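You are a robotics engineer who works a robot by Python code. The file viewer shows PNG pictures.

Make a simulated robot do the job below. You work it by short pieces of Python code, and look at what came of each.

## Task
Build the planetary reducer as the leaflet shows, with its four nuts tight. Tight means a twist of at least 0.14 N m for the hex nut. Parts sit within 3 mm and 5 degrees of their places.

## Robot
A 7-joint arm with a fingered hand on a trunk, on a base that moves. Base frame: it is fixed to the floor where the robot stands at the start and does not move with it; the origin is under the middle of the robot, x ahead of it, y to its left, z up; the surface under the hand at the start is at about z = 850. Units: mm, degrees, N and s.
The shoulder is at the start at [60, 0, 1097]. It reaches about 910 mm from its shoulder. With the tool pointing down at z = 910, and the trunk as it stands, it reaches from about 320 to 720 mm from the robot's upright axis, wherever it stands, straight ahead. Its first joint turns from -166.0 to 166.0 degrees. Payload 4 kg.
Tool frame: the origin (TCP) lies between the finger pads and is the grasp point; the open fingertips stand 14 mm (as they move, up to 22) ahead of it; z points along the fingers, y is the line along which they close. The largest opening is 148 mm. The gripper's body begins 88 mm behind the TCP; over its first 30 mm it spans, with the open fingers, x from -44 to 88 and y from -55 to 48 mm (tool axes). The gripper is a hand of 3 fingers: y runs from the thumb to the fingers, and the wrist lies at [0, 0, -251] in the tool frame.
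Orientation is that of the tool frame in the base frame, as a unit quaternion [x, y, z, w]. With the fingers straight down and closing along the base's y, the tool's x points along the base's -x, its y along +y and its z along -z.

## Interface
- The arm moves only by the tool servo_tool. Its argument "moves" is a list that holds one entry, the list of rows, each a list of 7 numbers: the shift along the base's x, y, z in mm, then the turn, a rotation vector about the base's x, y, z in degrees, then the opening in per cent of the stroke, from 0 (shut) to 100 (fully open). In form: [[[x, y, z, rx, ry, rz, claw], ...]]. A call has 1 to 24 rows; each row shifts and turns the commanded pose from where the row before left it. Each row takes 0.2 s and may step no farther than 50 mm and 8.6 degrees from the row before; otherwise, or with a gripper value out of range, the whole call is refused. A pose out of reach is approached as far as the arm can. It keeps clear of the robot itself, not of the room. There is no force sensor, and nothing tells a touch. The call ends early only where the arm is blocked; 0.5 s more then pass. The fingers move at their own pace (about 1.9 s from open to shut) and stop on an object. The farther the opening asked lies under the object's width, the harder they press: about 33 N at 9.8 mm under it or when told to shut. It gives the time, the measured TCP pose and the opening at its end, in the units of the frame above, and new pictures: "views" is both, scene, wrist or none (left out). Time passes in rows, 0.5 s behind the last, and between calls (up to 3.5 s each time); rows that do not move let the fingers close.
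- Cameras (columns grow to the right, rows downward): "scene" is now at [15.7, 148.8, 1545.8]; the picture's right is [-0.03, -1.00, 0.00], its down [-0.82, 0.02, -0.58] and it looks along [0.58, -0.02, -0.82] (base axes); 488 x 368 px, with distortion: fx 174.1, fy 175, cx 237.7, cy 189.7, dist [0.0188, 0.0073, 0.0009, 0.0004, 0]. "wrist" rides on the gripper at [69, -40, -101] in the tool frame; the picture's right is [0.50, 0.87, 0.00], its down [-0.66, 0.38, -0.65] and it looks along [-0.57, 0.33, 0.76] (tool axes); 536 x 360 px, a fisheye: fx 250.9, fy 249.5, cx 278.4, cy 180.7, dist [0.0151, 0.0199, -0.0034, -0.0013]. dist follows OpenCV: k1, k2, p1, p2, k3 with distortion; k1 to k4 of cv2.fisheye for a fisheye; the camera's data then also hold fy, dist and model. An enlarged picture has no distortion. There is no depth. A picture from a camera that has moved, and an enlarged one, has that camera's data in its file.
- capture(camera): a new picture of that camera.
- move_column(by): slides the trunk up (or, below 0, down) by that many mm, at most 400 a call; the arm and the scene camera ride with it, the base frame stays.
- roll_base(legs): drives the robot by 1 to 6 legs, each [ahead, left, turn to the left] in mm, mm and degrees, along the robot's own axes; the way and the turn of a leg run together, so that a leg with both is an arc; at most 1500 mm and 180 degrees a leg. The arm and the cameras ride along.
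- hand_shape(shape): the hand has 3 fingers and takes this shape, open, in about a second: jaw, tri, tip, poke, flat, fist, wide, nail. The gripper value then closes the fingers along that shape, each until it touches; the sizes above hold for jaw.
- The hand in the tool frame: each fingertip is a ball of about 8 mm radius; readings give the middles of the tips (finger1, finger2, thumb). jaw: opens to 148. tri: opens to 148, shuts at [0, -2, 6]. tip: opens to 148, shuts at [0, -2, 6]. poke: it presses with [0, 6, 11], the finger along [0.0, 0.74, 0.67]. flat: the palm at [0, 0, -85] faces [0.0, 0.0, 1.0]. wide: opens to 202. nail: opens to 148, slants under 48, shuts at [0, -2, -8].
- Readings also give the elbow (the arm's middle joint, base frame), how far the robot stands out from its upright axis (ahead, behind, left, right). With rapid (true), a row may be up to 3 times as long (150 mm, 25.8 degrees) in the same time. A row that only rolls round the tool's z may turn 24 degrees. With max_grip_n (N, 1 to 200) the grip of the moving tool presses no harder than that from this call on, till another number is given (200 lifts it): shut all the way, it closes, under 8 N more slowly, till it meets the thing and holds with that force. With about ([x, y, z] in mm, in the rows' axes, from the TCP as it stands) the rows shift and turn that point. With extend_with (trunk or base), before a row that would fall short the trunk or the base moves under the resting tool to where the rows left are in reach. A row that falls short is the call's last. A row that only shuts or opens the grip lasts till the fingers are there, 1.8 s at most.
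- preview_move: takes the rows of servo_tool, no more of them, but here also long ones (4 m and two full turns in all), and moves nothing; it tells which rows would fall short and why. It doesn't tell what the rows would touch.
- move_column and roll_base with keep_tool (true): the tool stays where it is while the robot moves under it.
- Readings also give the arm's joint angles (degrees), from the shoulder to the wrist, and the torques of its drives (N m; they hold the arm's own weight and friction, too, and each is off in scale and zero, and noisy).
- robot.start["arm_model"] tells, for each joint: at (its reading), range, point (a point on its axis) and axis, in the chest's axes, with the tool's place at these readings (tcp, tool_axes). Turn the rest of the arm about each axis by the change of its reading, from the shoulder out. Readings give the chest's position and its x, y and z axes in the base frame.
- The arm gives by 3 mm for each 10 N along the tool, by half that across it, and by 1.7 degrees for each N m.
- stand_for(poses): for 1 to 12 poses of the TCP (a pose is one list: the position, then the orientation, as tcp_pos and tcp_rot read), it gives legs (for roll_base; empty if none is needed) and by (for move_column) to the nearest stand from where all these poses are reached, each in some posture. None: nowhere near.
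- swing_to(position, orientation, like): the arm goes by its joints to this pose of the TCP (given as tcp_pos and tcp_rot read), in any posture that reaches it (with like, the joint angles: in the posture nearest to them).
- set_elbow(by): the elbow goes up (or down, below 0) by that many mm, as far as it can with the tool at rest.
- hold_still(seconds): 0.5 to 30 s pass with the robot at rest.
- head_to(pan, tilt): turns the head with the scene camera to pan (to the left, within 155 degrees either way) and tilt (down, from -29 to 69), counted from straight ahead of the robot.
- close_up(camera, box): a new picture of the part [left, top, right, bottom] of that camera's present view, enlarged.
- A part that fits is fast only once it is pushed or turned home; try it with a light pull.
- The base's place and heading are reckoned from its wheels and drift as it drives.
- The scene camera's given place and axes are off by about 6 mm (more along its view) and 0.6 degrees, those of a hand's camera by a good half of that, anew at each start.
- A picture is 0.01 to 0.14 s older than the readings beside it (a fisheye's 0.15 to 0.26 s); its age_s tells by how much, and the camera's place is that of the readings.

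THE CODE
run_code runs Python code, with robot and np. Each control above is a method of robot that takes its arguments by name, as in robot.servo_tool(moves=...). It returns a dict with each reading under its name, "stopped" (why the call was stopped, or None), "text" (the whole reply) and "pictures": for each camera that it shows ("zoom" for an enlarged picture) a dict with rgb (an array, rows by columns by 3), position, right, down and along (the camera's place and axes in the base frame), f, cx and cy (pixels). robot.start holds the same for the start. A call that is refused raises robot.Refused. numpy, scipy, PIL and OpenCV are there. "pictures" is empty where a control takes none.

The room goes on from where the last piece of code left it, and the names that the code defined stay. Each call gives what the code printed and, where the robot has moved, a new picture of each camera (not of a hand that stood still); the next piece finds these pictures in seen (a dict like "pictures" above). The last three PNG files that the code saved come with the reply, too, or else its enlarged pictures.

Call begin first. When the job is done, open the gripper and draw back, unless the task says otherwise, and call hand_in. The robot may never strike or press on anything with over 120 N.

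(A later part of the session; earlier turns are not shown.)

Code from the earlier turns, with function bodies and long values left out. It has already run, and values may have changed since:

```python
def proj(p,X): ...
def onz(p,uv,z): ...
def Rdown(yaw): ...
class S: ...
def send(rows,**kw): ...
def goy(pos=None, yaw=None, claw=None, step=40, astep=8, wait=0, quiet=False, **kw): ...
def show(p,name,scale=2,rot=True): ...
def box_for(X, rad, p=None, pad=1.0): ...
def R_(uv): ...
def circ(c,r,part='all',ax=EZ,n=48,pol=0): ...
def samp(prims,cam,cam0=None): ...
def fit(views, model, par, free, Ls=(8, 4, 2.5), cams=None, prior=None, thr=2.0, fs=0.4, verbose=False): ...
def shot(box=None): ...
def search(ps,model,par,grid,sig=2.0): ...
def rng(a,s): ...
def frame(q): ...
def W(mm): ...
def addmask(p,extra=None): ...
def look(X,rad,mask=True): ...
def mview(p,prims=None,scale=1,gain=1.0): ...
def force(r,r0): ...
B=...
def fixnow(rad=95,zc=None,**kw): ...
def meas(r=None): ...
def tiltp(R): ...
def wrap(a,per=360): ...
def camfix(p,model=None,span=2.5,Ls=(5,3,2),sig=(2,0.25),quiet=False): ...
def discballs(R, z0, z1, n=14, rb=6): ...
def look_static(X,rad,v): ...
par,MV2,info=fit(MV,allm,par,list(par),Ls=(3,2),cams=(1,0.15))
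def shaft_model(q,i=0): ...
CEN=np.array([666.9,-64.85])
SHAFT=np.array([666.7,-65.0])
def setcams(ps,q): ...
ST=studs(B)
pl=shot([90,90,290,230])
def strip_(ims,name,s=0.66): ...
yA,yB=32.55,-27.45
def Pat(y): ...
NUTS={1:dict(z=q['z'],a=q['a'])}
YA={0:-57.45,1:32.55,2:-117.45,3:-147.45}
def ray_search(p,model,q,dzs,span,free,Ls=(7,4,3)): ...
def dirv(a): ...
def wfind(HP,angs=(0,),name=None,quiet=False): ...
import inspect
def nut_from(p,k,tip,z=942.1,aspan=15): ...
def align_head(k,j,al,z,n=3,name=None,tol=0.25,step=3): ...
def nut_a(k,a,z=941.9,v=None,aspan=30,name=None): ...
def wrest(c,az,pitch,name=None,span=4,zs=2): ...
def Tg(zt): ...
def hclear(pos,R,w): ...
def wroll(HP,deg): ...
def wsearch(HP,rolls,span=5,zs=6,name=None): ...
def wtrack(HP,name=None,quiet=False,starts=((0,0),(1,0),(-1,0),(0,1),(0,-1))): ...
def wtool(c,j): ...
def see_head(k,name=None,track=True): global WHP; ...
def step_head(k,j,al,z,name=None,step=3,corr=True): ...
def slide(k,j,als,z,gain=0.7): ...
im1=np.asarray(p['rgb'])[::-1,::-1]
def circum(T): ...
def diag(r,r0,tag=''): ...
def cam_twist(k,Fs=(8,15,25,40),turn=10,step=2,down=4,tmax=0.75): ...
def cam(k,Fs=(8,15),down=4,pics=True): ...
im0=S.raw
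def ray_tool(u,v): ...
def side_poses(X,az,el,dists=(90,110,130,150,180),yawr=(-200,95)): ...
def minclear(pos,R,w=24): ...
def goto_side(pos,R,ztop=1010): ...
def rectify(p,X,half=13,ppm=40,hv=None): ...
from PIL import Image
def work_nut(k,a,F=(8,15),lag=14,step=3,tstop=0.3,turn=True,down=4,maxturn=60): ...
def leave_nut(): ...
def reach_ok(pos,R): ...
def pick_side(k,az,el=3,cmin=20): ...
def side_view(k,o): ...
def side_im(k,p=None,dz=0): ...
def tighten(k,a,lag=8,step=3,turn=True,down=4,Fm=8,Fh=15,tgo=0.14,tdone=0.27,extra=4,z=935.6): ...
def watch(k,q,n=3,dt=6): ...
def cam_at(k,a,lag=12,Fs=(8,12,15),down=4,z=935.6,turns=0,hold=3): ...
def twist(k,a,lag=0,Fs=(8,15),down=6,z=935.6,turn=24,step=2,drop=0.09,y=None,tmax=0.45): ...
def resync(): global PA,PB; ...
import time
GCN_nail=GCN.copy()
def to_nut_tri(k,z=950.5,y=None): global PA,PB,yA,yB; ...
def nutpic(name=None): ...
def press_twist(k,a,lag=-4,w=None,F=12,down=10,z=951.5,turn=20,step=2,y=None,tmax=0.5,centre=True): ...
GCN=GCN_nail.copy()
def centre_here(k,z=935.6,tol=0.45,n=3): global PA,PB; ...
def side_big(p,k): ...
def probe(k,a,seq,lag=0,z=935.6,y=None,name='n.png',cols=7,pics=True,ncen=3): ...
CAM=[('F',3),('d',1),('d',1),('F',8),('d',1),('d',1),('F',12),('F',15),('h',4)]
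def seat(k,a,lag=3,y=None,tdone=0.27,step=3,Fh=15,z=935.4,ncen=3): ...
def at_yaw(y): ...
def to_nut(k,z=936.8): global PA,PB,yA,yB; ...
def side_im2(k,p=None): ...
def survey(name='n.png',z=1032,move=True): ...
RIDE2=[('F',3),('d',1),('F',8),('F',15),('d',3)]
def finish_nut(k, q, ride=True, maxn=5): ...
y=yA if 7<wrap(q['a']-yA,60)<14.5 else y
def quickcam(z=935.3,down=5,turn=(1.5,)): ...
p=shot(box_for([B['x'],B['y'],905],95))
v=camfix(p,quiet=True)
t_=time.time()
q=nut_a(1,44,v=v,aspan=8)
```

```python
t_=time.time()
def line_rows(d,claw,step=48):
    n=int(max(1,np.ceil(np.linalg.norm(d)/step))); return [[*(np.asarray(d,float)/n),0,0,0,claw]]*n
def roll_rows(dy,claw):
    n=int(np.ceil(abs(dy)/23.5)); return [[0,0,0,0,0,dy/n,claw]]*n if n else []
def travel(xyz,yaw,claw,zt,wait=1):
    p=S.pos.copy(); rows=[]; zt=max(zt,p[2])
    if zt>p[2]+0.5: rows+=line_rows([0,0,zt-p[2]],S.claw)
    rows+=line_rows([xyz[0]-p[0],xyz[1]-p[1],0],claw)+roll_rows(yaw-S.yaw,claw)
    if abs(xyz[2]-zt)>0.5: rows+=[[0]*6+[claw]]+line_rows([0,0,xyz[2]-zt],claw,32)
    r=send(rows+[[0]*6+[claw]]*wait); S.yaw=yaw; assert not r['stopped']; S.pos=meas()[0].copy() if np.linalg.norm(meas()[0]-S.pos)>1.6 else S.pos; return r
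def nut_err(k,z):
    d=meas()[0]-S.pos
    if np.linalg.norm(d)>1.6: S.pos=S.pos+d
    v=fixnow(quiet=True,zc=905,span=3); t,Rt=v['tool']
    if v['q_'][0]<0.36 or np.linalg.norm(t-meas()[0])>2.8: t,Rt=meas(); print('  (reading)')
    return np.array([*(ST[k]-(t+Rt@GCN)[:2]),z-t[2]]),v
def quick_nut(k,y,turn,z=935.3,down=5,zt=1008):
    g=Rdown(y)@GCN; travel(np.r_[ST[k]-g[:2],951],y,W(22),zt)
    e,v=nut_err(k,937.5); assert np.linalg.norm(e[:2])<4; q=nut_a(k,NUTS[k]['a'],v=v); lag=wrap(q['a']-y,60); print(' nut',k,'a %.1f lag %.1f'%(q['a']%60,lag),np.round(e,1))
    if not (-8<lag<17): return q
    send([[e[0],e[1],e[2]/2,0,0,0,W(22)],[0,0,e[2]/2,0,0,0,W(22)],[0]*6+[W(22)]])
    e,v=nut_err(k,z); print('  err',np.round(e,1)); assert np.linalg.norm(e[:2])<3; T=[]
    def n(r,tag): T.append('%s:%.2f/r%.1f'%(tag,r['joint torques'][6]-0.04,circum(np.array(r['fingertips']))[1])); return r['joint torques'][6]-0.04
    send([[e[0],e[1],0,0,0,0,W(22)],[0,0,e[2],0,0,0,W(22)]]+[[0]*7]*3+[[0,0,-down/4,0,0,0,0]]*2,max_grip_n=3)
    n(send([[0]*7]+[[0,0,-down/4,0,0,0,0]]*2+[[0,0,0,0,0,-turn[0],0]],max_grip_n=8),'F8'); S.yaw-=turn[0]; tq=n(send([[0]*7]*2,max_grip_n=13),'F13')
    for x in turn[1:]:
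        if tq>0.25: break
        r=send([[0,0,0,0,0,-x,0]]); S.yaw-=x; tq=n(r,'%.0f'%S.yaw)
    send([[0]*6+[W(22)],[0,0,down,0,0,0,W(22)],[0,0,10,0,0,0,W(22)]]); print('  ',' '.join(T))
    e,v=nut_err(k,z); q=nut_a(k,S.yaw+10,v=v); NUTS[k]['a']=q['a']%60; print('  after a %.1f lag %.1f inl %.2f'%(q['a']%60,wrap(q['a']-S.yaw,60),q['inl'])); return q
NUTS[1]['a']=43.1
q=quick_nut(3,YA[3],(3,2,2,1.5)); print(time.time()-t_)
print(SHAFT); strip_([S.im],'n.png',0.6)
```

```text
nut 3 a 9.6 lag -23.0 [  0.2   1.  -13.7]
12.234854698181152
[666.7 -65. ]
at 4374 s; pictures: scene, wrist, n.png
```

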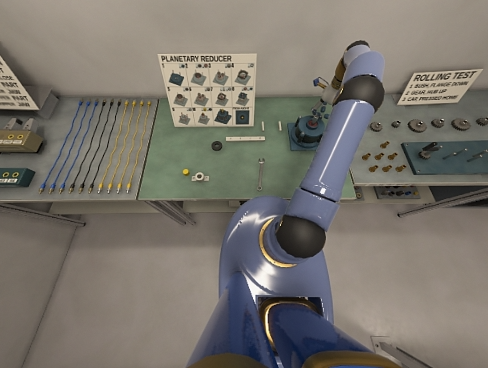

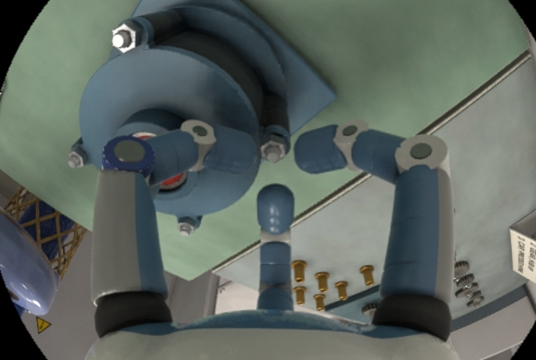

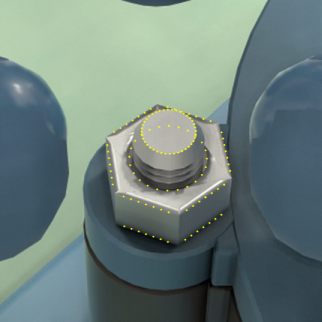

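```python
t_=time.time()
def quick_nut(k,y,turn,z=935.3,down=5,zt=1008,here=False,pre=0):
    g=Rdown(y)@GCN
    if here: send(roll_rows(y-S.yaw,W(22))+[[0]*6+[W(22)]]); S.yaw=y
    else: travel(np.r_[ST[k]-g[:2],951],y,W(22),zt)
    e,v=nut_err(k,937.5); assert np.linalg.norm(e[:2])<4; q=nut_a(k,NUTS[k]['a'],v=v); lag=wrap(q['a']-y,60); NUTS[k]['a']=q['a']%60; print(' nut',k,'a %.1f lag %.1f'%(q['a']%60,lag),np.round(e,1))
    if not (-8<lag<17): return q
    send([[e[0],e[1],e[2]/2,0,0,0,W(22)],[0,0,e[2]/2,0,0,0,W(22)],[0]*6+[W(22)]])
    e,v=nut_err(k,z); print('  err',np.round(e,1)); assert np.linalg.norm(e[:2])<3; T=[]
    def n(r,tag): T.append('%s:%.2f/r%.1f'%(tag,r['joint torques'][6]-0.04,circum(np.array(r['fingertips']))[1])); return r['joint torques'][6]-0.04
    send([[e[0],e[1],0,0,0,0,W(22)],[0,0,e[2],0,0,0,W(22)]]+[[0]*7]*3+[[0,0,-down/4,0,0,0,0]]*2,max_grip_n=3)
    m=int(max(1,np.ceil(pre/8.5)))
    n(send([[0]*7]+[[0,0,-down/4,0,0,0,0]]*2+[[0,0,0,0,0,-pre/m,0]]*m,max_grip_n=8),'F8'); S.yaw-=pre; tq=n(send([[0]*7]*2,max_grip_n=13),'F13')
    for x in turn:
        if tq>0.25: break
        r=send([[0,0,0,0,0,-x,0]]); S.yaw-=x; tq=n(r,'%.0f'%S.yaw)
    send([[0]*6+[W(22)],[0,0,down,0,0,0,W(22)],[0,0,10,0,0,0,W(22)]]); print('  ',' '.join(T))
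    e,v=nut_err(k,z); q=nut_a(k,S.yaw+10,v=v); NUTS[k]['a']=q['a']%60; q['tq']=tq; print('  after a %.1f lag %.1f inl %.2f'%(q['a']%60,wrap(q['a']-S.yaw,60),q['inl'])); return q
NUTS[3]['a']=9.6
q=quick_nut(3,-177,(2.5,2),here=True,pre=29); print(time.time()-t_); strip_([S.im],'n.png',0.6)
```

```text
nut 3 a 10.2 lag 7.2 [  1.1   0.5 -13.3]
  err [-0.3 -0.3 -3.5]
   F8:0.05/r9.4 F13:0.11/r9.5 -208:0.10/r9.5 -210:0.14/r9.2
  after a 40.3 lag 10.8 inl 0.62
228.0097668170929
at 4382 s; pictures: scene, wrist, n.png
```

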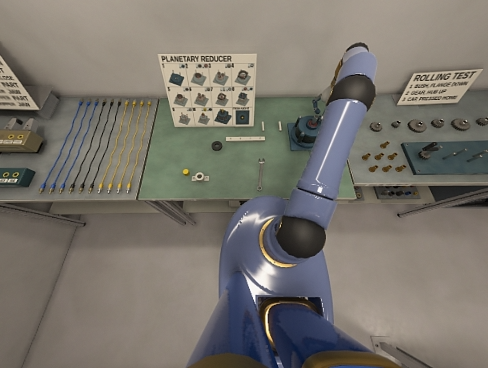

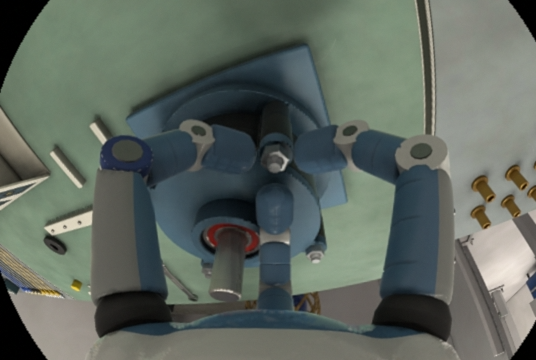

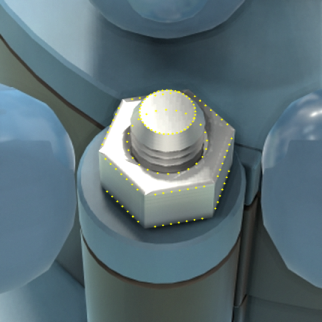

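```python
t_=time.time()
q=quick_nut(3,-151.5,(1.5,1.5),here=True,pre=0.01); print(time.time()-t_)
def survey2():
    travel(np.r_[CEN[:2]+4*dirv(17.55)[:2],1032],-12.45,W(22),1032,wait=0); send([[0]*6+[W(110)]]*2); return survey(name=None,move=False)
survey2(); print(time.time()-t_)
S.last=robot.hand_shape(shape='tri'); S.claw=100
travel(np.array([480,351,925.]),0,W(85),1032,wait=2)
p=shot(box_for([480,351,856],45)); S.ps=p; print(time.time()-t_, meas()[0]-S.pos)
show(np.clip(np.asarray(p['rgb'])*1.5,0,255).astype(np.uint8),'s.png',1.2)
```

```text
nut 3 a 40.2 lag 11.7 [-0.1  0.4 -7.3]
  err [-0.1 -0.2 -3.1]
   F8:0.17/r9.4 F13:0.18/r9.0 -153:0.23/r8.9 -155:0.22/r9.2
  (reading)
  after a 41.2 lag 15.7 inl 0.24
177.2277114391327
 t=4395 {0: 48.5, 1: 45.3, 2: 25.7, 3: 40.2} inl [0.64, 0.7, 0.54, 0.6] fix 0.71
197.17411708831787
205.37612223625183 [-1.1   0.15  0.1 ]
at 4400 s; pictures: scene, wrist, s.png
```

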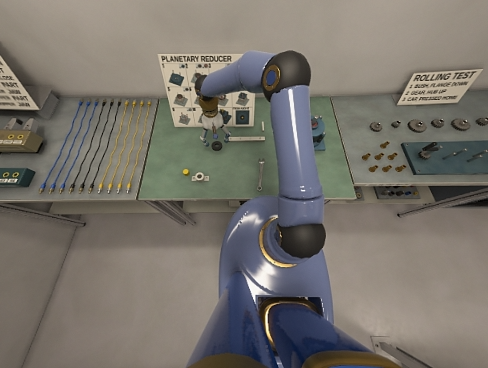

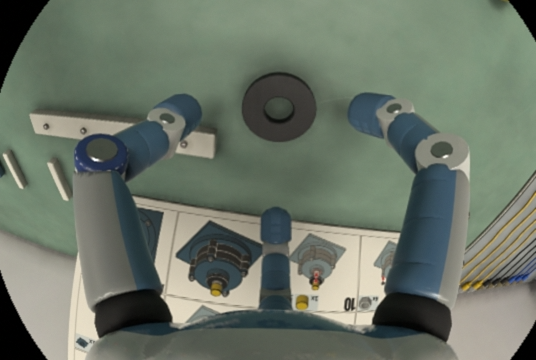

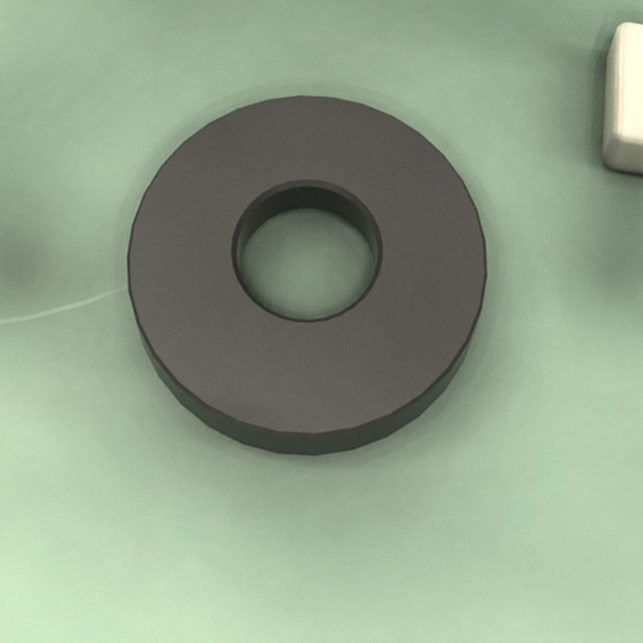

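```python
p=S.ps; c0=np.ravel(onz(p,R_(np.array([[307/1.2,255/1.2]])),858.)); e0=np.ravel(onz(p,R_(np.array([[486/1.2,262/1.2]])),858.)); print(c0,np.linalg.norm(e0-c0))
def seal_full(q,i=0):
    c=np.array([q['x'],q['y'],q['z']]); b=np.array([q['x'],q['y'],850.7])
    return [circ(c-[0,0,0.4],q['R'],(80,280),n=40),circ(b,q['R'],(-50,50),n=20),circ(b,q['rb'],(125,235),n=14),circ(c-[0,0,0.5],q['rb'],(120,240),n=14)]
par=dict(x=c0[0],y=c0[1],z=858.,R=float(np.linalg.norm(e0-c0)),rb=9.8); setcams([p],par)
SL,_,inf=fit([p],seal_full,par,['x','y','z','R','rb'],Ls=(12,7,4)); print(SL,inf['inl'])
im0=mview(p,seal_full(SL),gain=1.5)[::-1,::-1]
pl=robot.close_up(camera='wrist',box=[150,205,400,330])['pictures']['zoom']; im1=np.asarray(pl['rgb'])[::-1,::-1]
Image.fromarray(im0).save('s.png'); Image.fromarray(im1).resize((im1.shape[1]*2,im1.shape[0]*2)).save('l.png')
```

```text
[479.33 352.92 858.  ] 27.406340582224875
Traceback (most recent call last):
  File "code325", line 5, in <module>
    par=dict(x=c0[0],y=c0[1],z=858.,R=float(np.linalg.norm(e0-c0)),rb=9.8); setcams([p],par)
                                                                            ~~~~~~~^^^^^^^^^
  File "code138", line 19, in setcams
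    S.visn.append([float(d[:2]@[np.cos(np.radians(q['a']+30+60*k)),np.sin(np.radians(q['a']+30+60*k))])>0.15 for k in range(6)])
                                                  ~^^^^^
KeyError: 'a'
at 4400 s; pictures: none, as the robot has not moved
```

```python
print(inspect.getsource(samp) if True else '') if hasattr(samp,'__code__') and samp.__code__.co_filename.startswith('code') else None
par=dict(x=c0[0],y=c0[1],z=858.,R=27.3,rb=9.8,a=0.)
def seal_full(q,i=0):
    c=np.array([q['x'],q['y'],q['z']]); b=np.array([q['x'],q['y'],850.7])
    return [circ(c-[0,0,0.4],q['R'],(80,280),n=40),circ(b,q['R'],(-50,50),n=20),circ(b,q['rb'],(125,235),n=14),circ(c-[0,0,0.3],q['rb']+0.7,(-60,60),n=14)]
SL,_,inf=fit([p],seal_full,par,['x','y','z','R','rb'],Ls=(12,7,4)); print(SL,inf['inl'])
im0=mview(p,seal_full(SL),gain=1.5)[::-1,::-1]
pl=robot.close_up(camera='wrist',box=[150,205,400,330])['pictures']['zoom']; im1=np.asarray(pl['rgb'])[::-1,::-1]
Image.fromarray(im0).save('s.png'); Image.fromarray(im1).resize((im1.shape[1]*2,im1.shape[0]*2)).save('l.png')
```

```text
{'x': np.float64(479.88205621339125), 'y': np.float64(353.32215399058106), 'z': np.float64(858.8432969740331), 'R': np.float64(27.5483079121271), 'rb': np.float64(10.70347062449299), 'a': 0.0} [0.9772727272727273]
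at 4400 s; pictures: s.png, l.png
```

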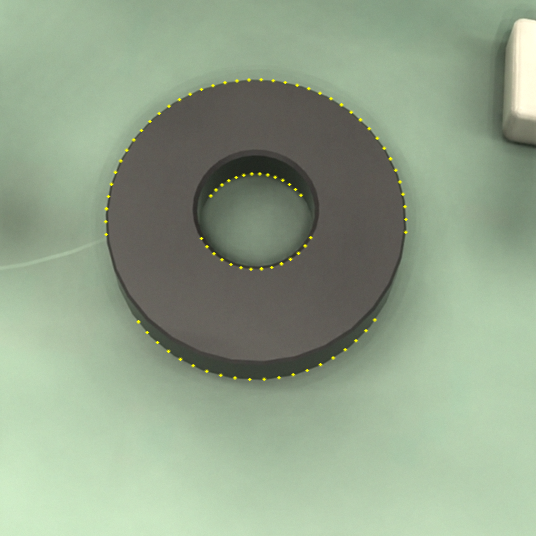

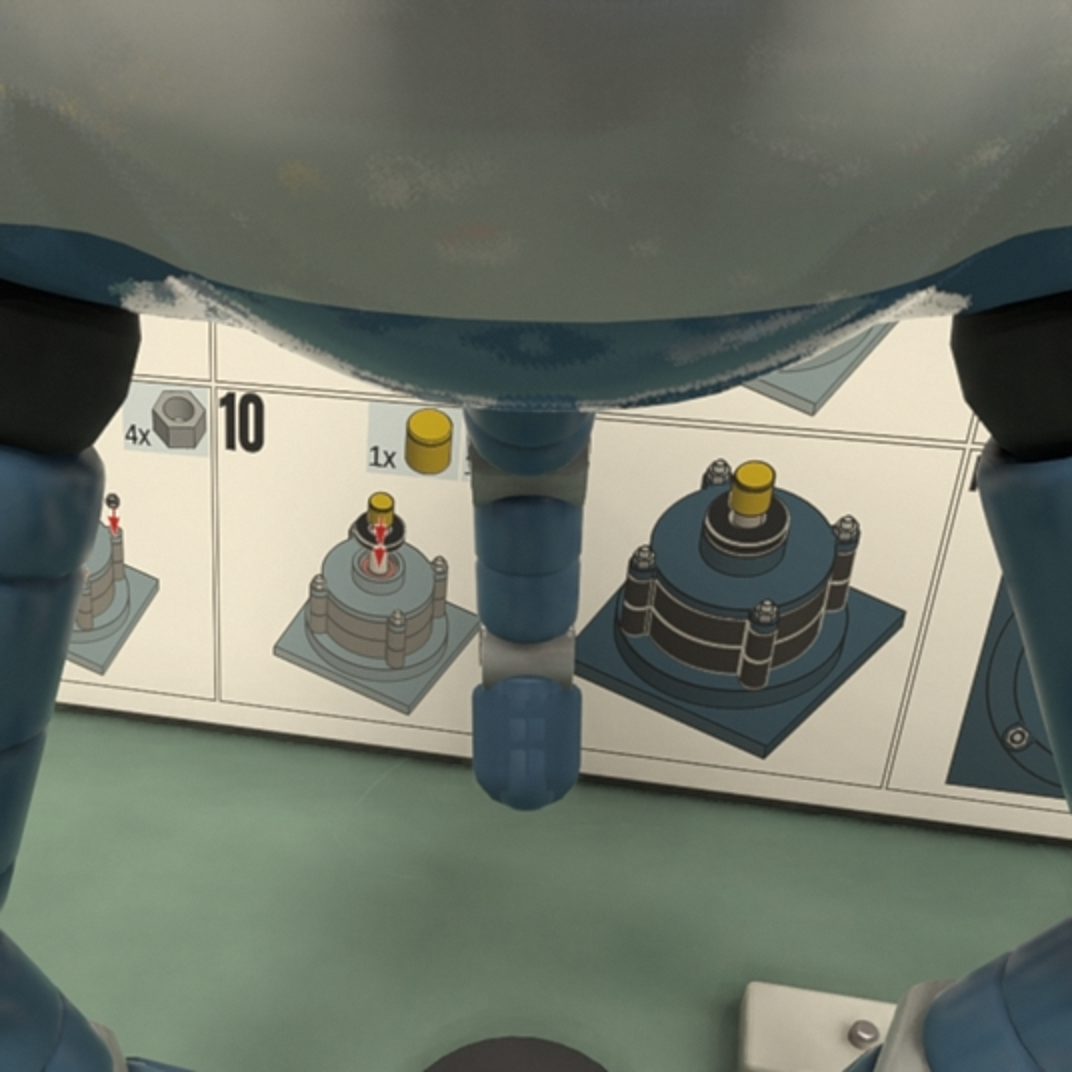

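```python
t_=time.time(); GCN=np.array([-0.3,-0.1,6.])
def tri_nut(k,y,turns,z=950.3,down=7,F=12,zt=1032):
    g=Rdown(y)@GCN; travel(np.r_[ST[k]-g[:2],968],y,W(22),zt,wait=2)
    e,v=nut_err(k,953.5); assert np.linalg.norm(e[:2])<4; print(' nut',k,np.round(e,1))
    send([[e[0],e[1],e[2]/2,0,0,0,W(22)],[0,0,e[2]/2,0,0,0,W(22)],[0]*6+[W(22)]])
    e,v=nut_err(k,z); assert np.linalg.norm(e[:2])<3; q=nut_a(k,NUTS[k]['a'],v=v); print('  a %.1f lag %.1f err'%(q['a']%60,wrap(q['a']-y,60)),np.round(e,1)); T=[]; r0=S.last
    def n(r,tag):
        t,Rt=meas(r); tp=np.array(r['fingertips']); T.append('%s:%.2f/z%.1f/r%.1f/%.0fN'%(tag,r['joint torques'][6]-0.04,(t+tp@Rt.T)[:,2].mean()-900,circum(tp)[1],force(r,r0)[2])); return r['joint torques'][6]-0.04
    send([[e[0],e[1],0,0,0,0,W(22)],[0,0,e[2],0,0,0,W(22)]]+[[0]*7]*2+[[0,0,-down/3,0,0,0,0]]*3,max_grip_n=F)
    for x in turns:
        m=int(np.ceil(x/8.5)); r=send([[0,0,0,0,0,-x/m,0]]*m); S.yaw-=x; tq=n(r,'%.0f'%S.yaw)
        if tq>0.3 or r['stopped']: break
    send([[0,0,down/2,0,0,0,W(22)],[0,0,down/2,0,0,0,W(22)],[0,0,12,0,0,0,W(22)]]); print('  ',' '.join(T),'wall %.0f'%(time.time()-t_))
NUTS[2]['a']=25.7
tri_nut(2,4.5,(17,17,8,6)); survey2(); print(time.time()-t_)
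```

```text
nut 2 [  0.7   0.7 -13.6]
  a 27.8 lag 23.3 err [ 0.  -0.4 -4.3]
   -12:-0.02/z48.2/r7.5/26N -30:0.03/z48.0/r8.0/28N -38:0.04/z48.0/r7.1/31N -44:-0.01/z47.6/r6.8/26N wall 89
 t=4415 {0: 48.8, 1: 46.5, 2: 16.5, 3: 41.9} inl [0.74, 0.66, 0.56, 0.62] fix 0.75
106.65962886810303
at 4415 s; pictures: scene, wrist, 5495_zoom.png, 5496_zoom.png, 5497_zoom.png
```

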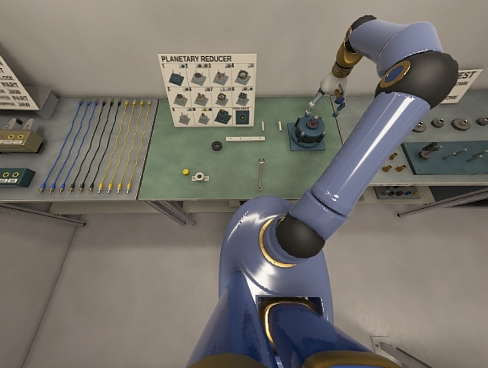

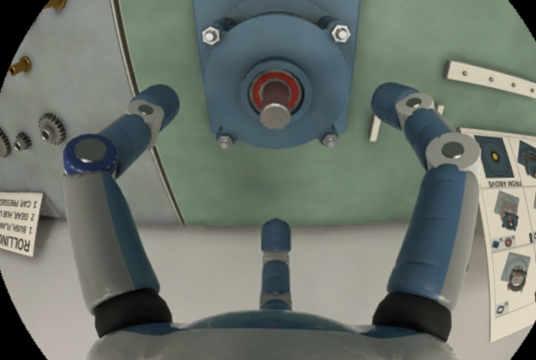

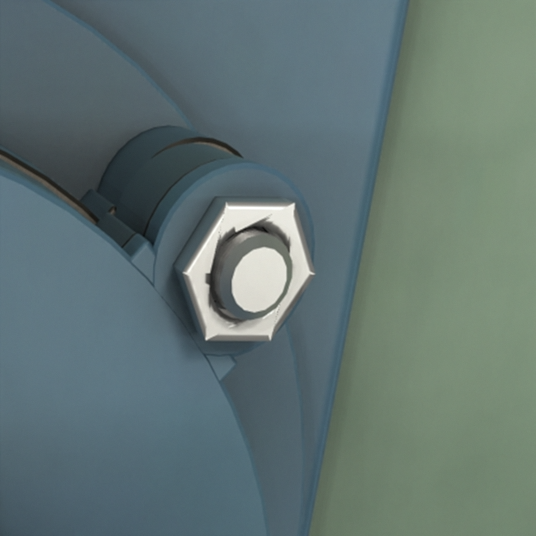

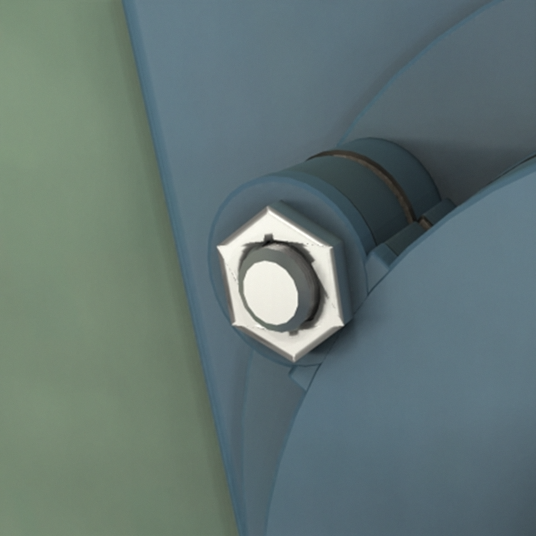

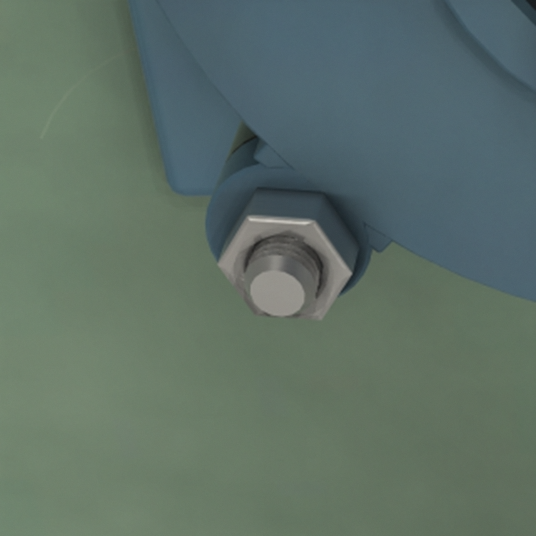

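```python
t_=time.time()
tri_nut(2,4.5,(17,13,5,4,3,3)); survey2(); print(time.time()-t_)
strip_([S.im],'n.png',0.4)
```

```text
nut 2 [ -1.9  -1.  -13.6]
  a 16.3 lag 11.8 err [ 0.5  0.1 -3.4]
   -12:0.04/z48.2/r8.2/27N -26:0.09/z47.9/r7.7/23N -30:0.08/z47.8/r8.0/23N -34:0.06/z47.6/r7.6/23N -38:0.05/z48.1/r7.5/25N -40:0.03/z48.2/r8.0/25N wall 86
 t=4429 {0: 48.6, 1: 47.2, 2: 35.7, 3: 46.0} inl [0.57, 0.3, 0.37, 0.59] fix 0.57
103.38266849517822
at 4429 s; pictures: scene, wrist, n.png
```

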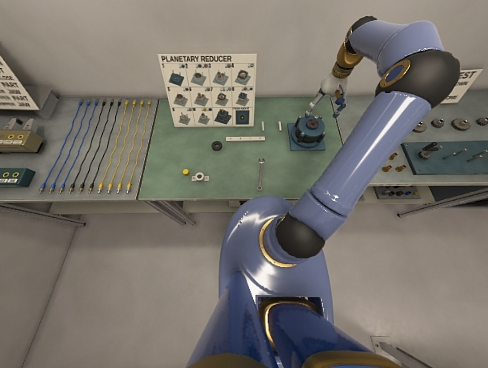

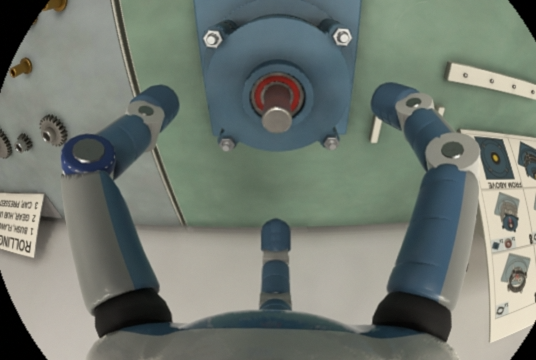

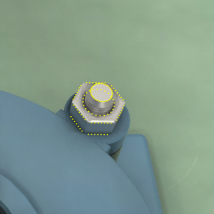

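```python
t_=time.time()
def tri_nut(k,lag0,turns,a=None,z=949.8,downs=(2,2,3),Fs=(3,8,12),zt=1032,tstop=0.3):
    a=NUTS[k]['a'] if a is None else a; yA_=YA[k]+2.5; y=yA_-((yA_-(a-lag0))%60)
    g=Rdown(y)@GCN; travel(np.r_[ST[k]-g[:2],968],y,W(22),zt,wait=2)
    e,v=nut_err(k,952.5); assert np.linalg.norm(e[:2])<4
    send([[e[0],e[1],e[2]/2,0,0,0,W(22)],[0,0,e[2]/2,0,0,0,W(22)]]+[[0]*6+[W(22)]]*2)
    e,v=nut_err(k,z); assert np.linalg.norm(e[:2])<3; q=nut_a(k,a,v=v); print(' nut',k,'y %.1f a %.1f lag %.1f err'%(y,q['a']%60,wrap(q['a']-y,60)),np.round(e,1)); T=[]; r0=S.last; pk=[0]
    def n(r,tag):
        t,Rt=meas(r); tp=np.array(r['fingertips']); tq=r['joint torques'][6]-0.04; pk[0]=max(pk[0],tq); T.append('%s:%.2f/z%.1f/r%.1f/%.0fN'%(tag,tq,(t+tp@Rt.T)[:,2].mean()-900,circum(tp)[1],force(r,r0)[2])); return tq
    send([[e[0],e[1],0,0,0,0,W(22)],[0,0,e[2],0,0,0,W(22)],[0]*6+[W(22)]])
    for i,(F,d) in enumerate(zip(Fs,downs)): n(send([[0]*7]*(3 if i==0 else 1)+[[0,0,-d/2,0,0,0,0]]*2,max_grip_n=F),'F%d'%F)
    for x in turns:
        x=min(x,S.yaw-(YA[k]-65))
        if x<0.5: break
        m=int(np.ceil(x/8.5)); r=send([[0,0,0,0,0,-x/m,0]]*m); S.yaw-=x; tq=n(r,'%.0f'%S.yaw)
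        if tq>tstop or r['stopped'] or (pk[0]>0.17 and tq<pk[0]-0.06): break
    dn=sum(downs); send([[0,0,dn/2,0,0,0,W(22)],[0,0,dn/2,0,0,0,W(22)],[0,0,12,0,0,0,W(22)]]); print('  ',' '.join(T),'wall %.0f'%(time.time()-t_)); return pk[0]
tri_nut(2,0,(5,4,3,3,2))
tri_nut(0,3,(8,5,4,3,3,2)); survey2(); print(time.time()-t_)
strip_([S.im],'n.png',0.4)
```

```text
(reading)
 nut 2 y -24.3 a 35.4 lag -0.3 err [ 2.5  0.2 -1.6]
   F3:0.02/z48.2/r9.2/8N F8:-0.02/z48.3/r8.6/12N F12:0.01/z48.4/r8.8/20N -29:0.10/z48.7/r8.2/20N -33:0.05/z48.5/r8.2/19N -36:0.09/z48.4/r8.5/20N -39:0.10/z48.4/r8.5/20N -41:0.11/z48.4/r8.5/20N wall 62
 nut 0 y -74.4 a 48.4 lag 2.8 err [ 0.5  1.  -4.3]
   F3:0.00/z44.6/r8.0/10N F8:0.04/z44.9/r7.8/13N F12:0.14/z44.7/r7.8/19N -82:0.06/z45.2/r7.6/21N -87:0.11/z49.3/r6.9/23N -91:-0.02/z48.2/r7.0/25N -94:0.07/z48.3/r7.5/25N -97:0.02/z47.5/r7.7/26N -99:-0.02/z47.8/r7.7/28N wall 168
 t=4456 {0: 37.3, 1: 47.4, 2: 36.9, 3: 49.3} inl [0.62, 0.68, 0.75, 0.66] fix 0.73
190.28218030929565
at 4456 s; pictures: scene, wrist, n.png
```

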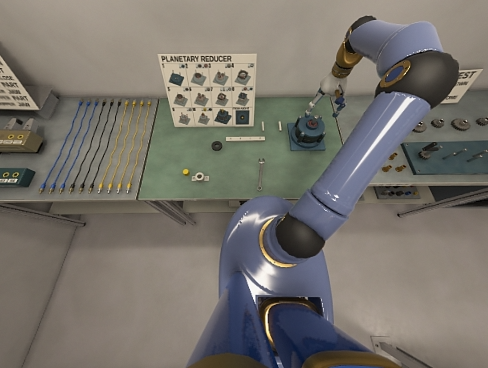

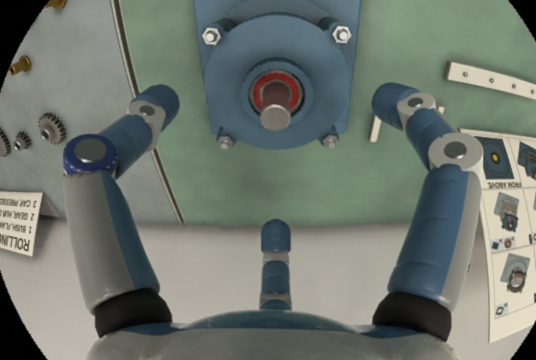

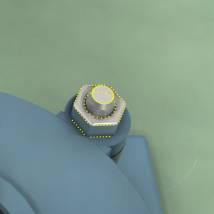

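```python
t_=time.time()
S.last=robot.hand_shape(shape='nail'); S.claw=100; GCN=GCN_nail.copy(); send([[0]*6+[W(22)]])
def survey2():
    travel(np.r_[CEN[:2]+4*dirv(17.55)[:2],1032],-12.45,W(22),1032,wait=0); send([[0]*6+[W(110)]]*3); o=survey(name=None,move=False); send([[0]*6+[W(22)]]); return o
q=quick_nut(2,-29,(2,2,2),pre=4); survey2(); print(time.time()-t_)
q=quick_nut(0,-88,(2,2,2),pre=3); survey2(); print(time.time()-t_)
strip_([S.im],'n.png',0.4)
```

```text
nut 2 a 36.2 lag 5.2 [ -1.2  -0.7 -12.9]
  err [-0.3  0.1 -3.4]
   F8:0.09/r9.3 F13:0.19/r9.1 -35:0.23/r9.1 -37:0.16/r9.1 -39:0.16/r9.1
  (reading)
  after a 36.2 lag 15.2 inl 0.59
 t=4474 {0: 40.0, 1: 48.8, 2: 44.5, 3: 56.1} inl [0.68, 0.67, 0.41, 0.62] fix 0.60
235.2394573688507
 nut 0 a 40.3 lag 8.3 [ -1.4   0.5 -12.3]
  err [-0.2 -0.5 -3.5]
   F8:0.13/r8.8 F13:0.12/r9.2 -93:0.17/r8.9 -95:0.16/r8.9 -97:0.15/r8.9
  (reading)
  after a 34.3 lag 11.3 inl 0.63
 t=4491 {0: 33.9, 1: 49.1, 2: 48.8, 3: 1.4} inl [0.61, 0.68, 0.4, 0.6] fix 0.69
497.48202443122864
at 4493 s; pictures: scene, wrist, n.png
```

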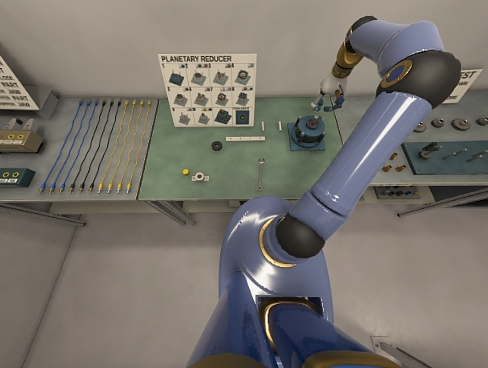

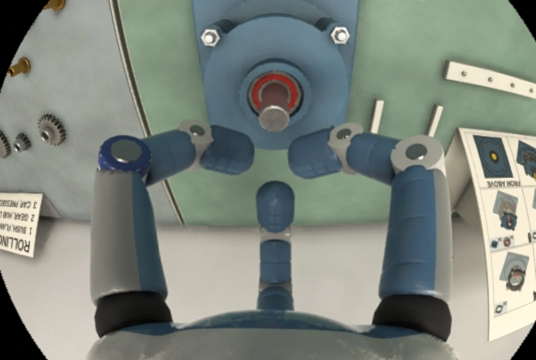

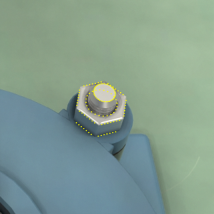

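```python
t_=time.time()
def hard_nut(k,y,turn,z=935.2,down=7,zt=1008,pre=0,F=18,tstop=0.5,here=False):
    g=Rdown(y)@GCN
    if here: send(roll_rows(y-S.yaw,W(22))+[[0]*6+[W(22)]]); S.yaw=y
    else: travel(np.r_[ST[k]-g[:2],951],y,W(22),zt,wait=2)
    e,v=nut_err(k,938); assert np.linalg.norm(e[:2])<4; q=nut_a(k,NUTS[k]['a'],v=v); lag=wrap(q['a']-y,60); NUTS[k]['a']=q['a']%60; print(' nut',k,'a %.1f lag %.1f'%(q['a']%60,lag),np.round(e,1))
    if not (-8<lag<18): return q
    send([[e[0],e[1],e[2]/2,0,0,0,W(22)],[0,0,e[2]/2,0,0,0,W(22)],[0]*6+[W(22)]])
    e,v=nut_err(k,z); print('  err',np.round(e,1)); assert np.linalg.norm(e[:2])<3; T=[]; pk=[0]
    def n(r,tag): tq=r['joint torques'][6]-0.04; pk[0]=max(pk[0],tq); T.append('%s:%.2f/r%.1f'%(tag,tq,circum(np.array(r['fingertips']))[1])); return tq
    m=int(max(1,np.ceil(pre/8.5)))
    send([[e[0],e[1],0,0,0,0,W(22)],[0,0,e[2],0,0,0,W(22)]]+[[0]*7]*2+[[0,0,-down/6,0,0,0,0]]*2,max_grip_n=3)
    n(send([[0,0,-down/6,0,0,0,0]]*2+[[0,0,0,0,0,-pre/m,0]]*m,max_grip_n=8),'F8'); S.yaw-=pre
    tq=n(send([[0,0,-down/6,0,0,0,0]]*2,max_grip_n=F),'F%d'%F)
    for x in turn:
        if tq>tstop or (pk[0]>0.17 and tq<pk[0]-0.05): break
        r=send([[0,0,0,0,0,-x,0]]); S.yaw-=x; tq=n(r,'%.0f'%S.yaw)
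    send([[0,0,1,0,0,0,W(22)],[0,0,down+10,0,0,0,W(22)]]); print('  ',' '.join(T))
    e,v=nut_err(k,z); q=nut_a(k,S.yaw+10,v=v); NUTS[k]['a']=q['a']%60; q['tq']=pk[0]; print('  after a %.1f lag %.1f inl %.2f'%(q['a']%60,wrap(q['a']-S.yaw,60),q['inl'])); return q
q=hard_nut(1,34,(1.5,1.5,1.5)); print(time.time()-t_)
survey2()
S.last=robot.hand_shape(shape='tri'); S.claw=100
travel(np.array([SL['x'],SL['y'],895.]),0,W(76),1032,wait=2)
p=look([SL['x'],SL['y'],857],42); q=search(p,seal_full,SL,dict(x=rng(3,0.5),y=rng(3,0.5)),2.); SL2,_,inf=fit([p],seal_full,q,['x','y'],Ls=(7,4)); print(SL2,inf['inl'],meas()[0]-S.pos,S.last['fingertips'])
show(mview(p,seal_full(SL2),gain=1.5),'s.png',0.8); print(time.time()-t_)
```

```text
nut 1 a 49.4 lag 15.4 [  0.3  -0.2 -12. ]
  err [ 0.7  0.9 -3.8]
   F8:0.18/r9.0 F18:0.29/r9.5 32:0.20/r9.2
  (reading)
  after a 43.5 lag 11.0 inl 0.56
143.0062563419342
 t=4505 {0: 35.0, 1: 43.4, 2: 39.5, 3: 4.0} inl [0.61, 0.66, 0.73, 0.62] fix 0.70
{'x': np.float64(478.98638292910766), 'y': np.float64(353.46573869035666), 'z': np.float64(858.8432969740331), 'R': np.float64(27.5483079121271), 'rb': np.float64(10.70347062449299), 'a': 0.0} [0.4772727272727273] [0. 0. 0.] [[38.9, 22.7, 6.1], [-40.3, 22.9, 5.2], [0.1, -45.5, 6.6]]
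173.78411030769348
at 4512 s; pictures: scene, wrist, s.png
```

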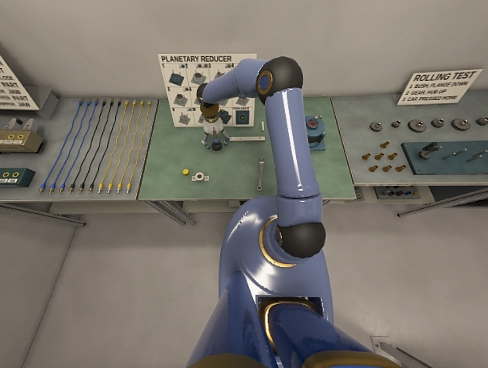

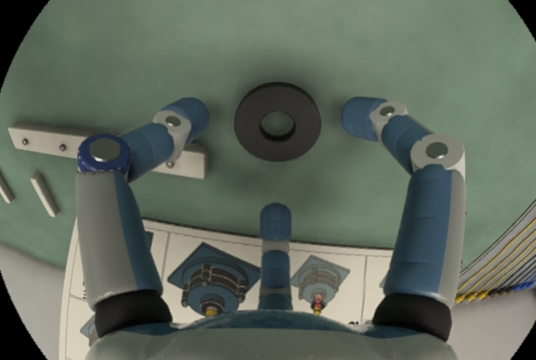

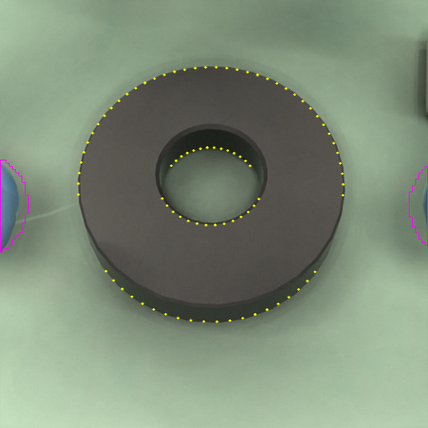

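```python
t_=time.time()
tgt=np.array([SL2['x'],SL2['y'],0])-Rdown(0)@np.array([-0.3,-0.3,0]); d=meas()[0]-S.pos
send([[tgt[0]-S.pos[0],tgt[1]-S.pos[1],(870-S.pos[2])/2,0,0,0,W(68)],[0,0,(870-S.pos[2])/2,0,0,0,W(68)],[0]*6+[W(68)]]); r0=S.last
dz=864.3-meas()[0][2]; r=send([[0,0,dz/2,0,0,0,W(68)]]*2+[[0]*6+[W(68)]]); print(meas()[0],force(r,r0))
r=send([[0]*7]*5,max_grip_n=6); print(r['gripper_width'],r['fingertips'],meas()[0])
r=send([[0,0,4,0,0,0,0]]*2+[[0,0,8,0,0,0,0]]*2+[[0]*7]); print(r['gripper_width'],r['fingertips'])
def seal_h(q,i=0):
    c,R=frame(q); ax=R[:,2]
    return [circ(c-0.4*ax,27.5,(80,280),n=40,ax=ax),circ(c-8.1*ax,27.5,(-45,45),n=20,ax=ax),circ(c-8.1*ax,10.7,(130,230),n=14,ax=ax),circ(c-0.3*ax,11.4,(-60,60),n=14,ax=ax)]
def seal_fit(HP,span=2.5):
    c=S.pos+S.R@HP[0]; t=tiltp(S.R@HP[1]); q=dict(x=c[0],y=c[1],z=c[2],a=0.,tx=t[0],ty=t[1]); p=look(c,36)
    inl,q=ray_search(p,seal_h,q,rng(2,2),span,('x','y','z','tx','ty')); c,R=frame(q); S.im=mview(p,seal_h(q),gain=1.5)[::-1,::-1]
    H=(S.R.T@(c-S.pos),S.R.T@R); print('  seal in tool',np.round(H[0],2),'tilt %.1f %.1f inl %.2f w %.1f'%(q['tx'],q['ty'],inl,S.last['gripper_width'])); return H
S.heldballs=None
SHP=seal_fit((np.array([-0.3,-0.3,5.5]),S.R.T@np.eye(3))); strip_([S.im],'s.png',1); print(time.time()-t_)
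```

```text
[479.3  353.55 864.7 ] [0.06 0.22 0.14]
48.7 [[29.7, 16.9, 5.5], [-26.9, 16.7, 4.6], [-0.1, -31.4, 6.1]] [479.2  353.65 864.6 ]
48.3 [[29.7, 16.9, 5.5], [-27.0, 16.4, 5.7], [-0.1, -31.4, 6.1]]
  seal in tool [0.12 2.04 5.29] tilt -0.3 -0.3 inl 0.90 w 48.3
12.570500135421753
at 4517 s; pictures: scene, wrist, s.png
```

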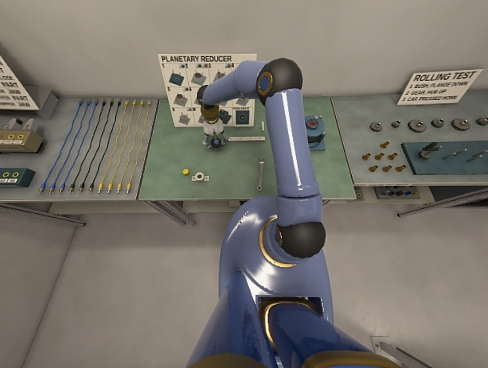

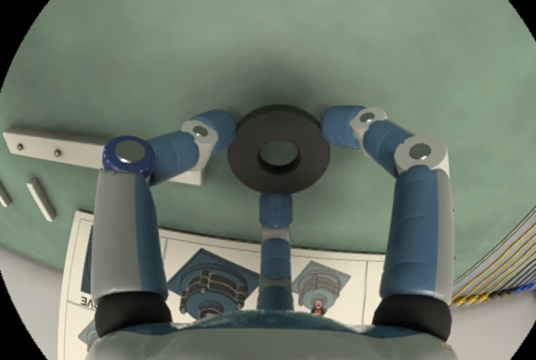

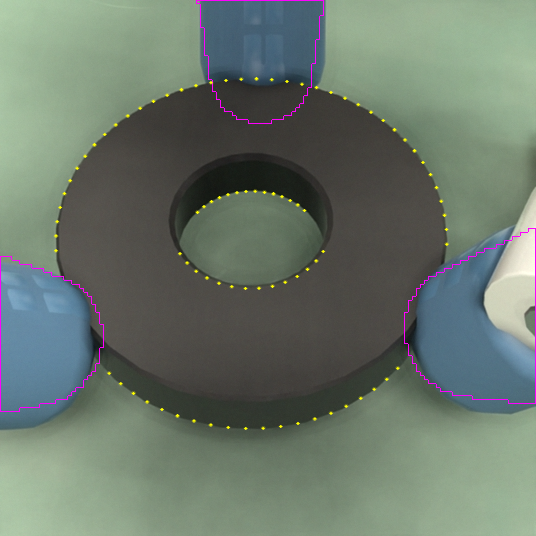

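```python
t_=time.time()
S.heldballs=discballs(27.5,5,14)
xy=SHAFT-(Rdown(0)@SHP[0])[:2]
send(line_rows([0,0,1028-S.pos[2]],0,30)+line_rows([xy[0]-S.pos[0],xy[1]-S.pos[1],0],0,40)+[[0]*7]+line_rows([0,0,-17],0,9)+[[0]*7]*2)
def held_err(HP):
    d=meas()[0]-S.pos
    if np.linalg.norm(d)>1.6: S.pos=S.pos+d
    v=fixnow(quiet=True,zc=915,span=3); t,Rt=v['tool']; c=t+Rt@HP[0]; print('  fix %.2f'%v['q_'][0],'vs reading',np.round(t-meas()[0],1),'part',np.round(c,1),'tilt',np.round(tiltp(Rt@HP[1]),1)); return np.r_[SHAFT-c[:2],0],c,v
d=meas()[0]-S.pos; S.pos=S.pos+d*(np.linalg.norm(d)>1.6)
SHP=seal_fit(SHP,1.5); e,c,v=held_err(SHP)
p=look_static([*SHAFT,992],40,v); im=mview(p,shaft_model(dict(x=SHAFT[0],y=SHAFT[1],z=990.5)),gain=1.4)[::-1,::-1]
strip_([S.im,im],'s.png',1); print(e,time.time()-t_)
```

```text
seal in tool [-0.    2.48  5.18] tilt -0.1 -0.2 inl 0.82 w 48.3
  fix 0.33 vs reading [1.4 1.2 1.4] part [ 670.1  -64.2 1006.1] tilt [ 0. -0.]
[-3.38 -0.77  0.  ] 19.820645093917847
at 4521 s; pictures: scene, wrist, s.png
```

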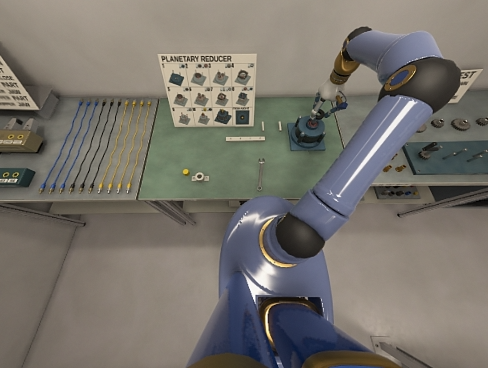

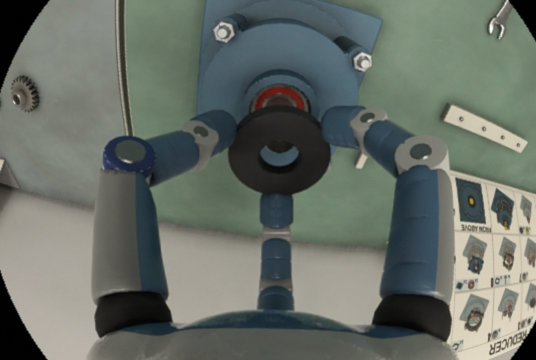

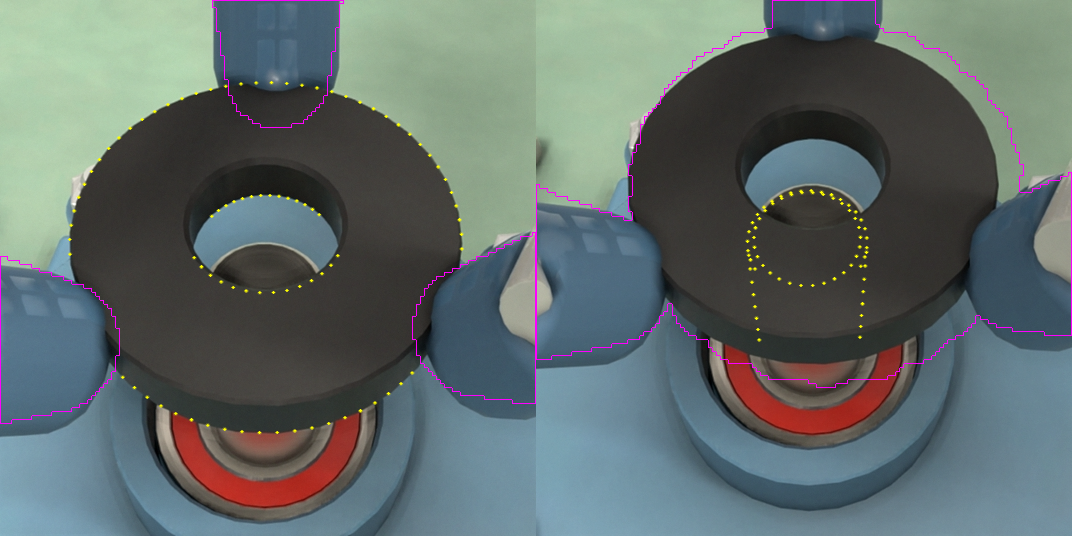

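```python
import time,inspect
t,Rt=meas(); print(t, t+Rt@SHP[0], SHAFT)
goy(S.pos+np.array([-2.1,0.4,0]),wait=1,quiet=True)
goy(S.pos+np.array([0,0,-3.5]),wait=1,quiet=True)
e,c,v=held_err(SHP); print(e)
t,Rt=meas(); print(t, t+Rt@SHP[0])
```

```text
[ 668.7   -67.95 1009.9 ] [ 668.77  -65.45 1004.73] [666.7 -65. ]
  fix 0.29 vs reading [-0.3  2.1 -0.1] part [ 667.3  -62.8 1001.4] tilt [-0.4 -0.4]
[-0.6  -2.16  0.  ]
[ 667.6   -67.35 1006.7 ] [ 667.68  -64.85 1001.53]
at 4522 s; pictures: scene, wrist, 5643_zoom.png
```

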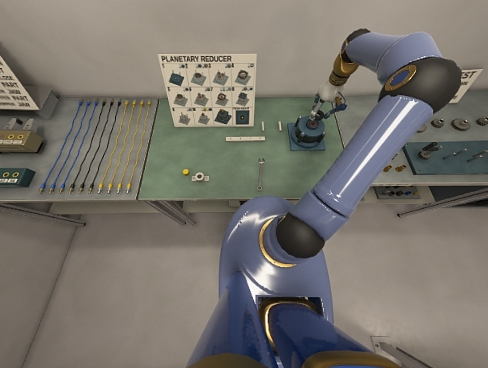

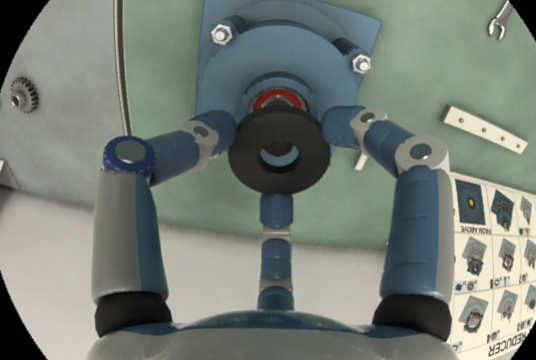

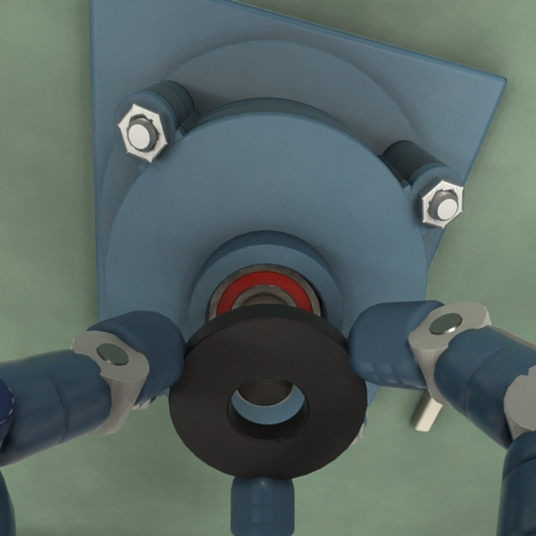

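```python
t,Rt=meas(); c=t+Rt@SHP[0]
p=shot(box_for(c-np.array([0,0,5]),17))
im=Image.fromarray(p['rgb'].astype(np.uint8)).resize((1072,1072),Image.LANCZOS)
from PIL import ImageDraw
d=ImageDraw.Draw(im)
def ring(cc,r,col,n=48):
    pts=[np.array(cc)+r*np.array([np.cos(a),np.sin(a),0]) for a in np.linspace(0,2*np.pi,n,endpoint=False)]
    uv=proj(p,pts)*(1072/p['rgb'].shape[0])+0.5
    for u in uv: d.ellipse([u[0]-2,u[1]-2,u[0]+2,u[1]+2],fill=col)
print(p['rgb'].shape, p['position'], p['given'][0])
ring(c,10.7,(255,0,0)); ring(c-[0,0,8.4],10.7,(255,255,0)); ring([*SHAFT,990.5],9.63,(0,255,0))
im=Image.fromarray((255*(np.asarray(im)/255.)**0.6).astype(np.uint8))
im.save('a.png')
```

```text
(536, 536, 3) [ 600.2 -104.1 1109.4] [ 596.  -102.2 1106.3]
at 4522 s; pictures: a.png
```

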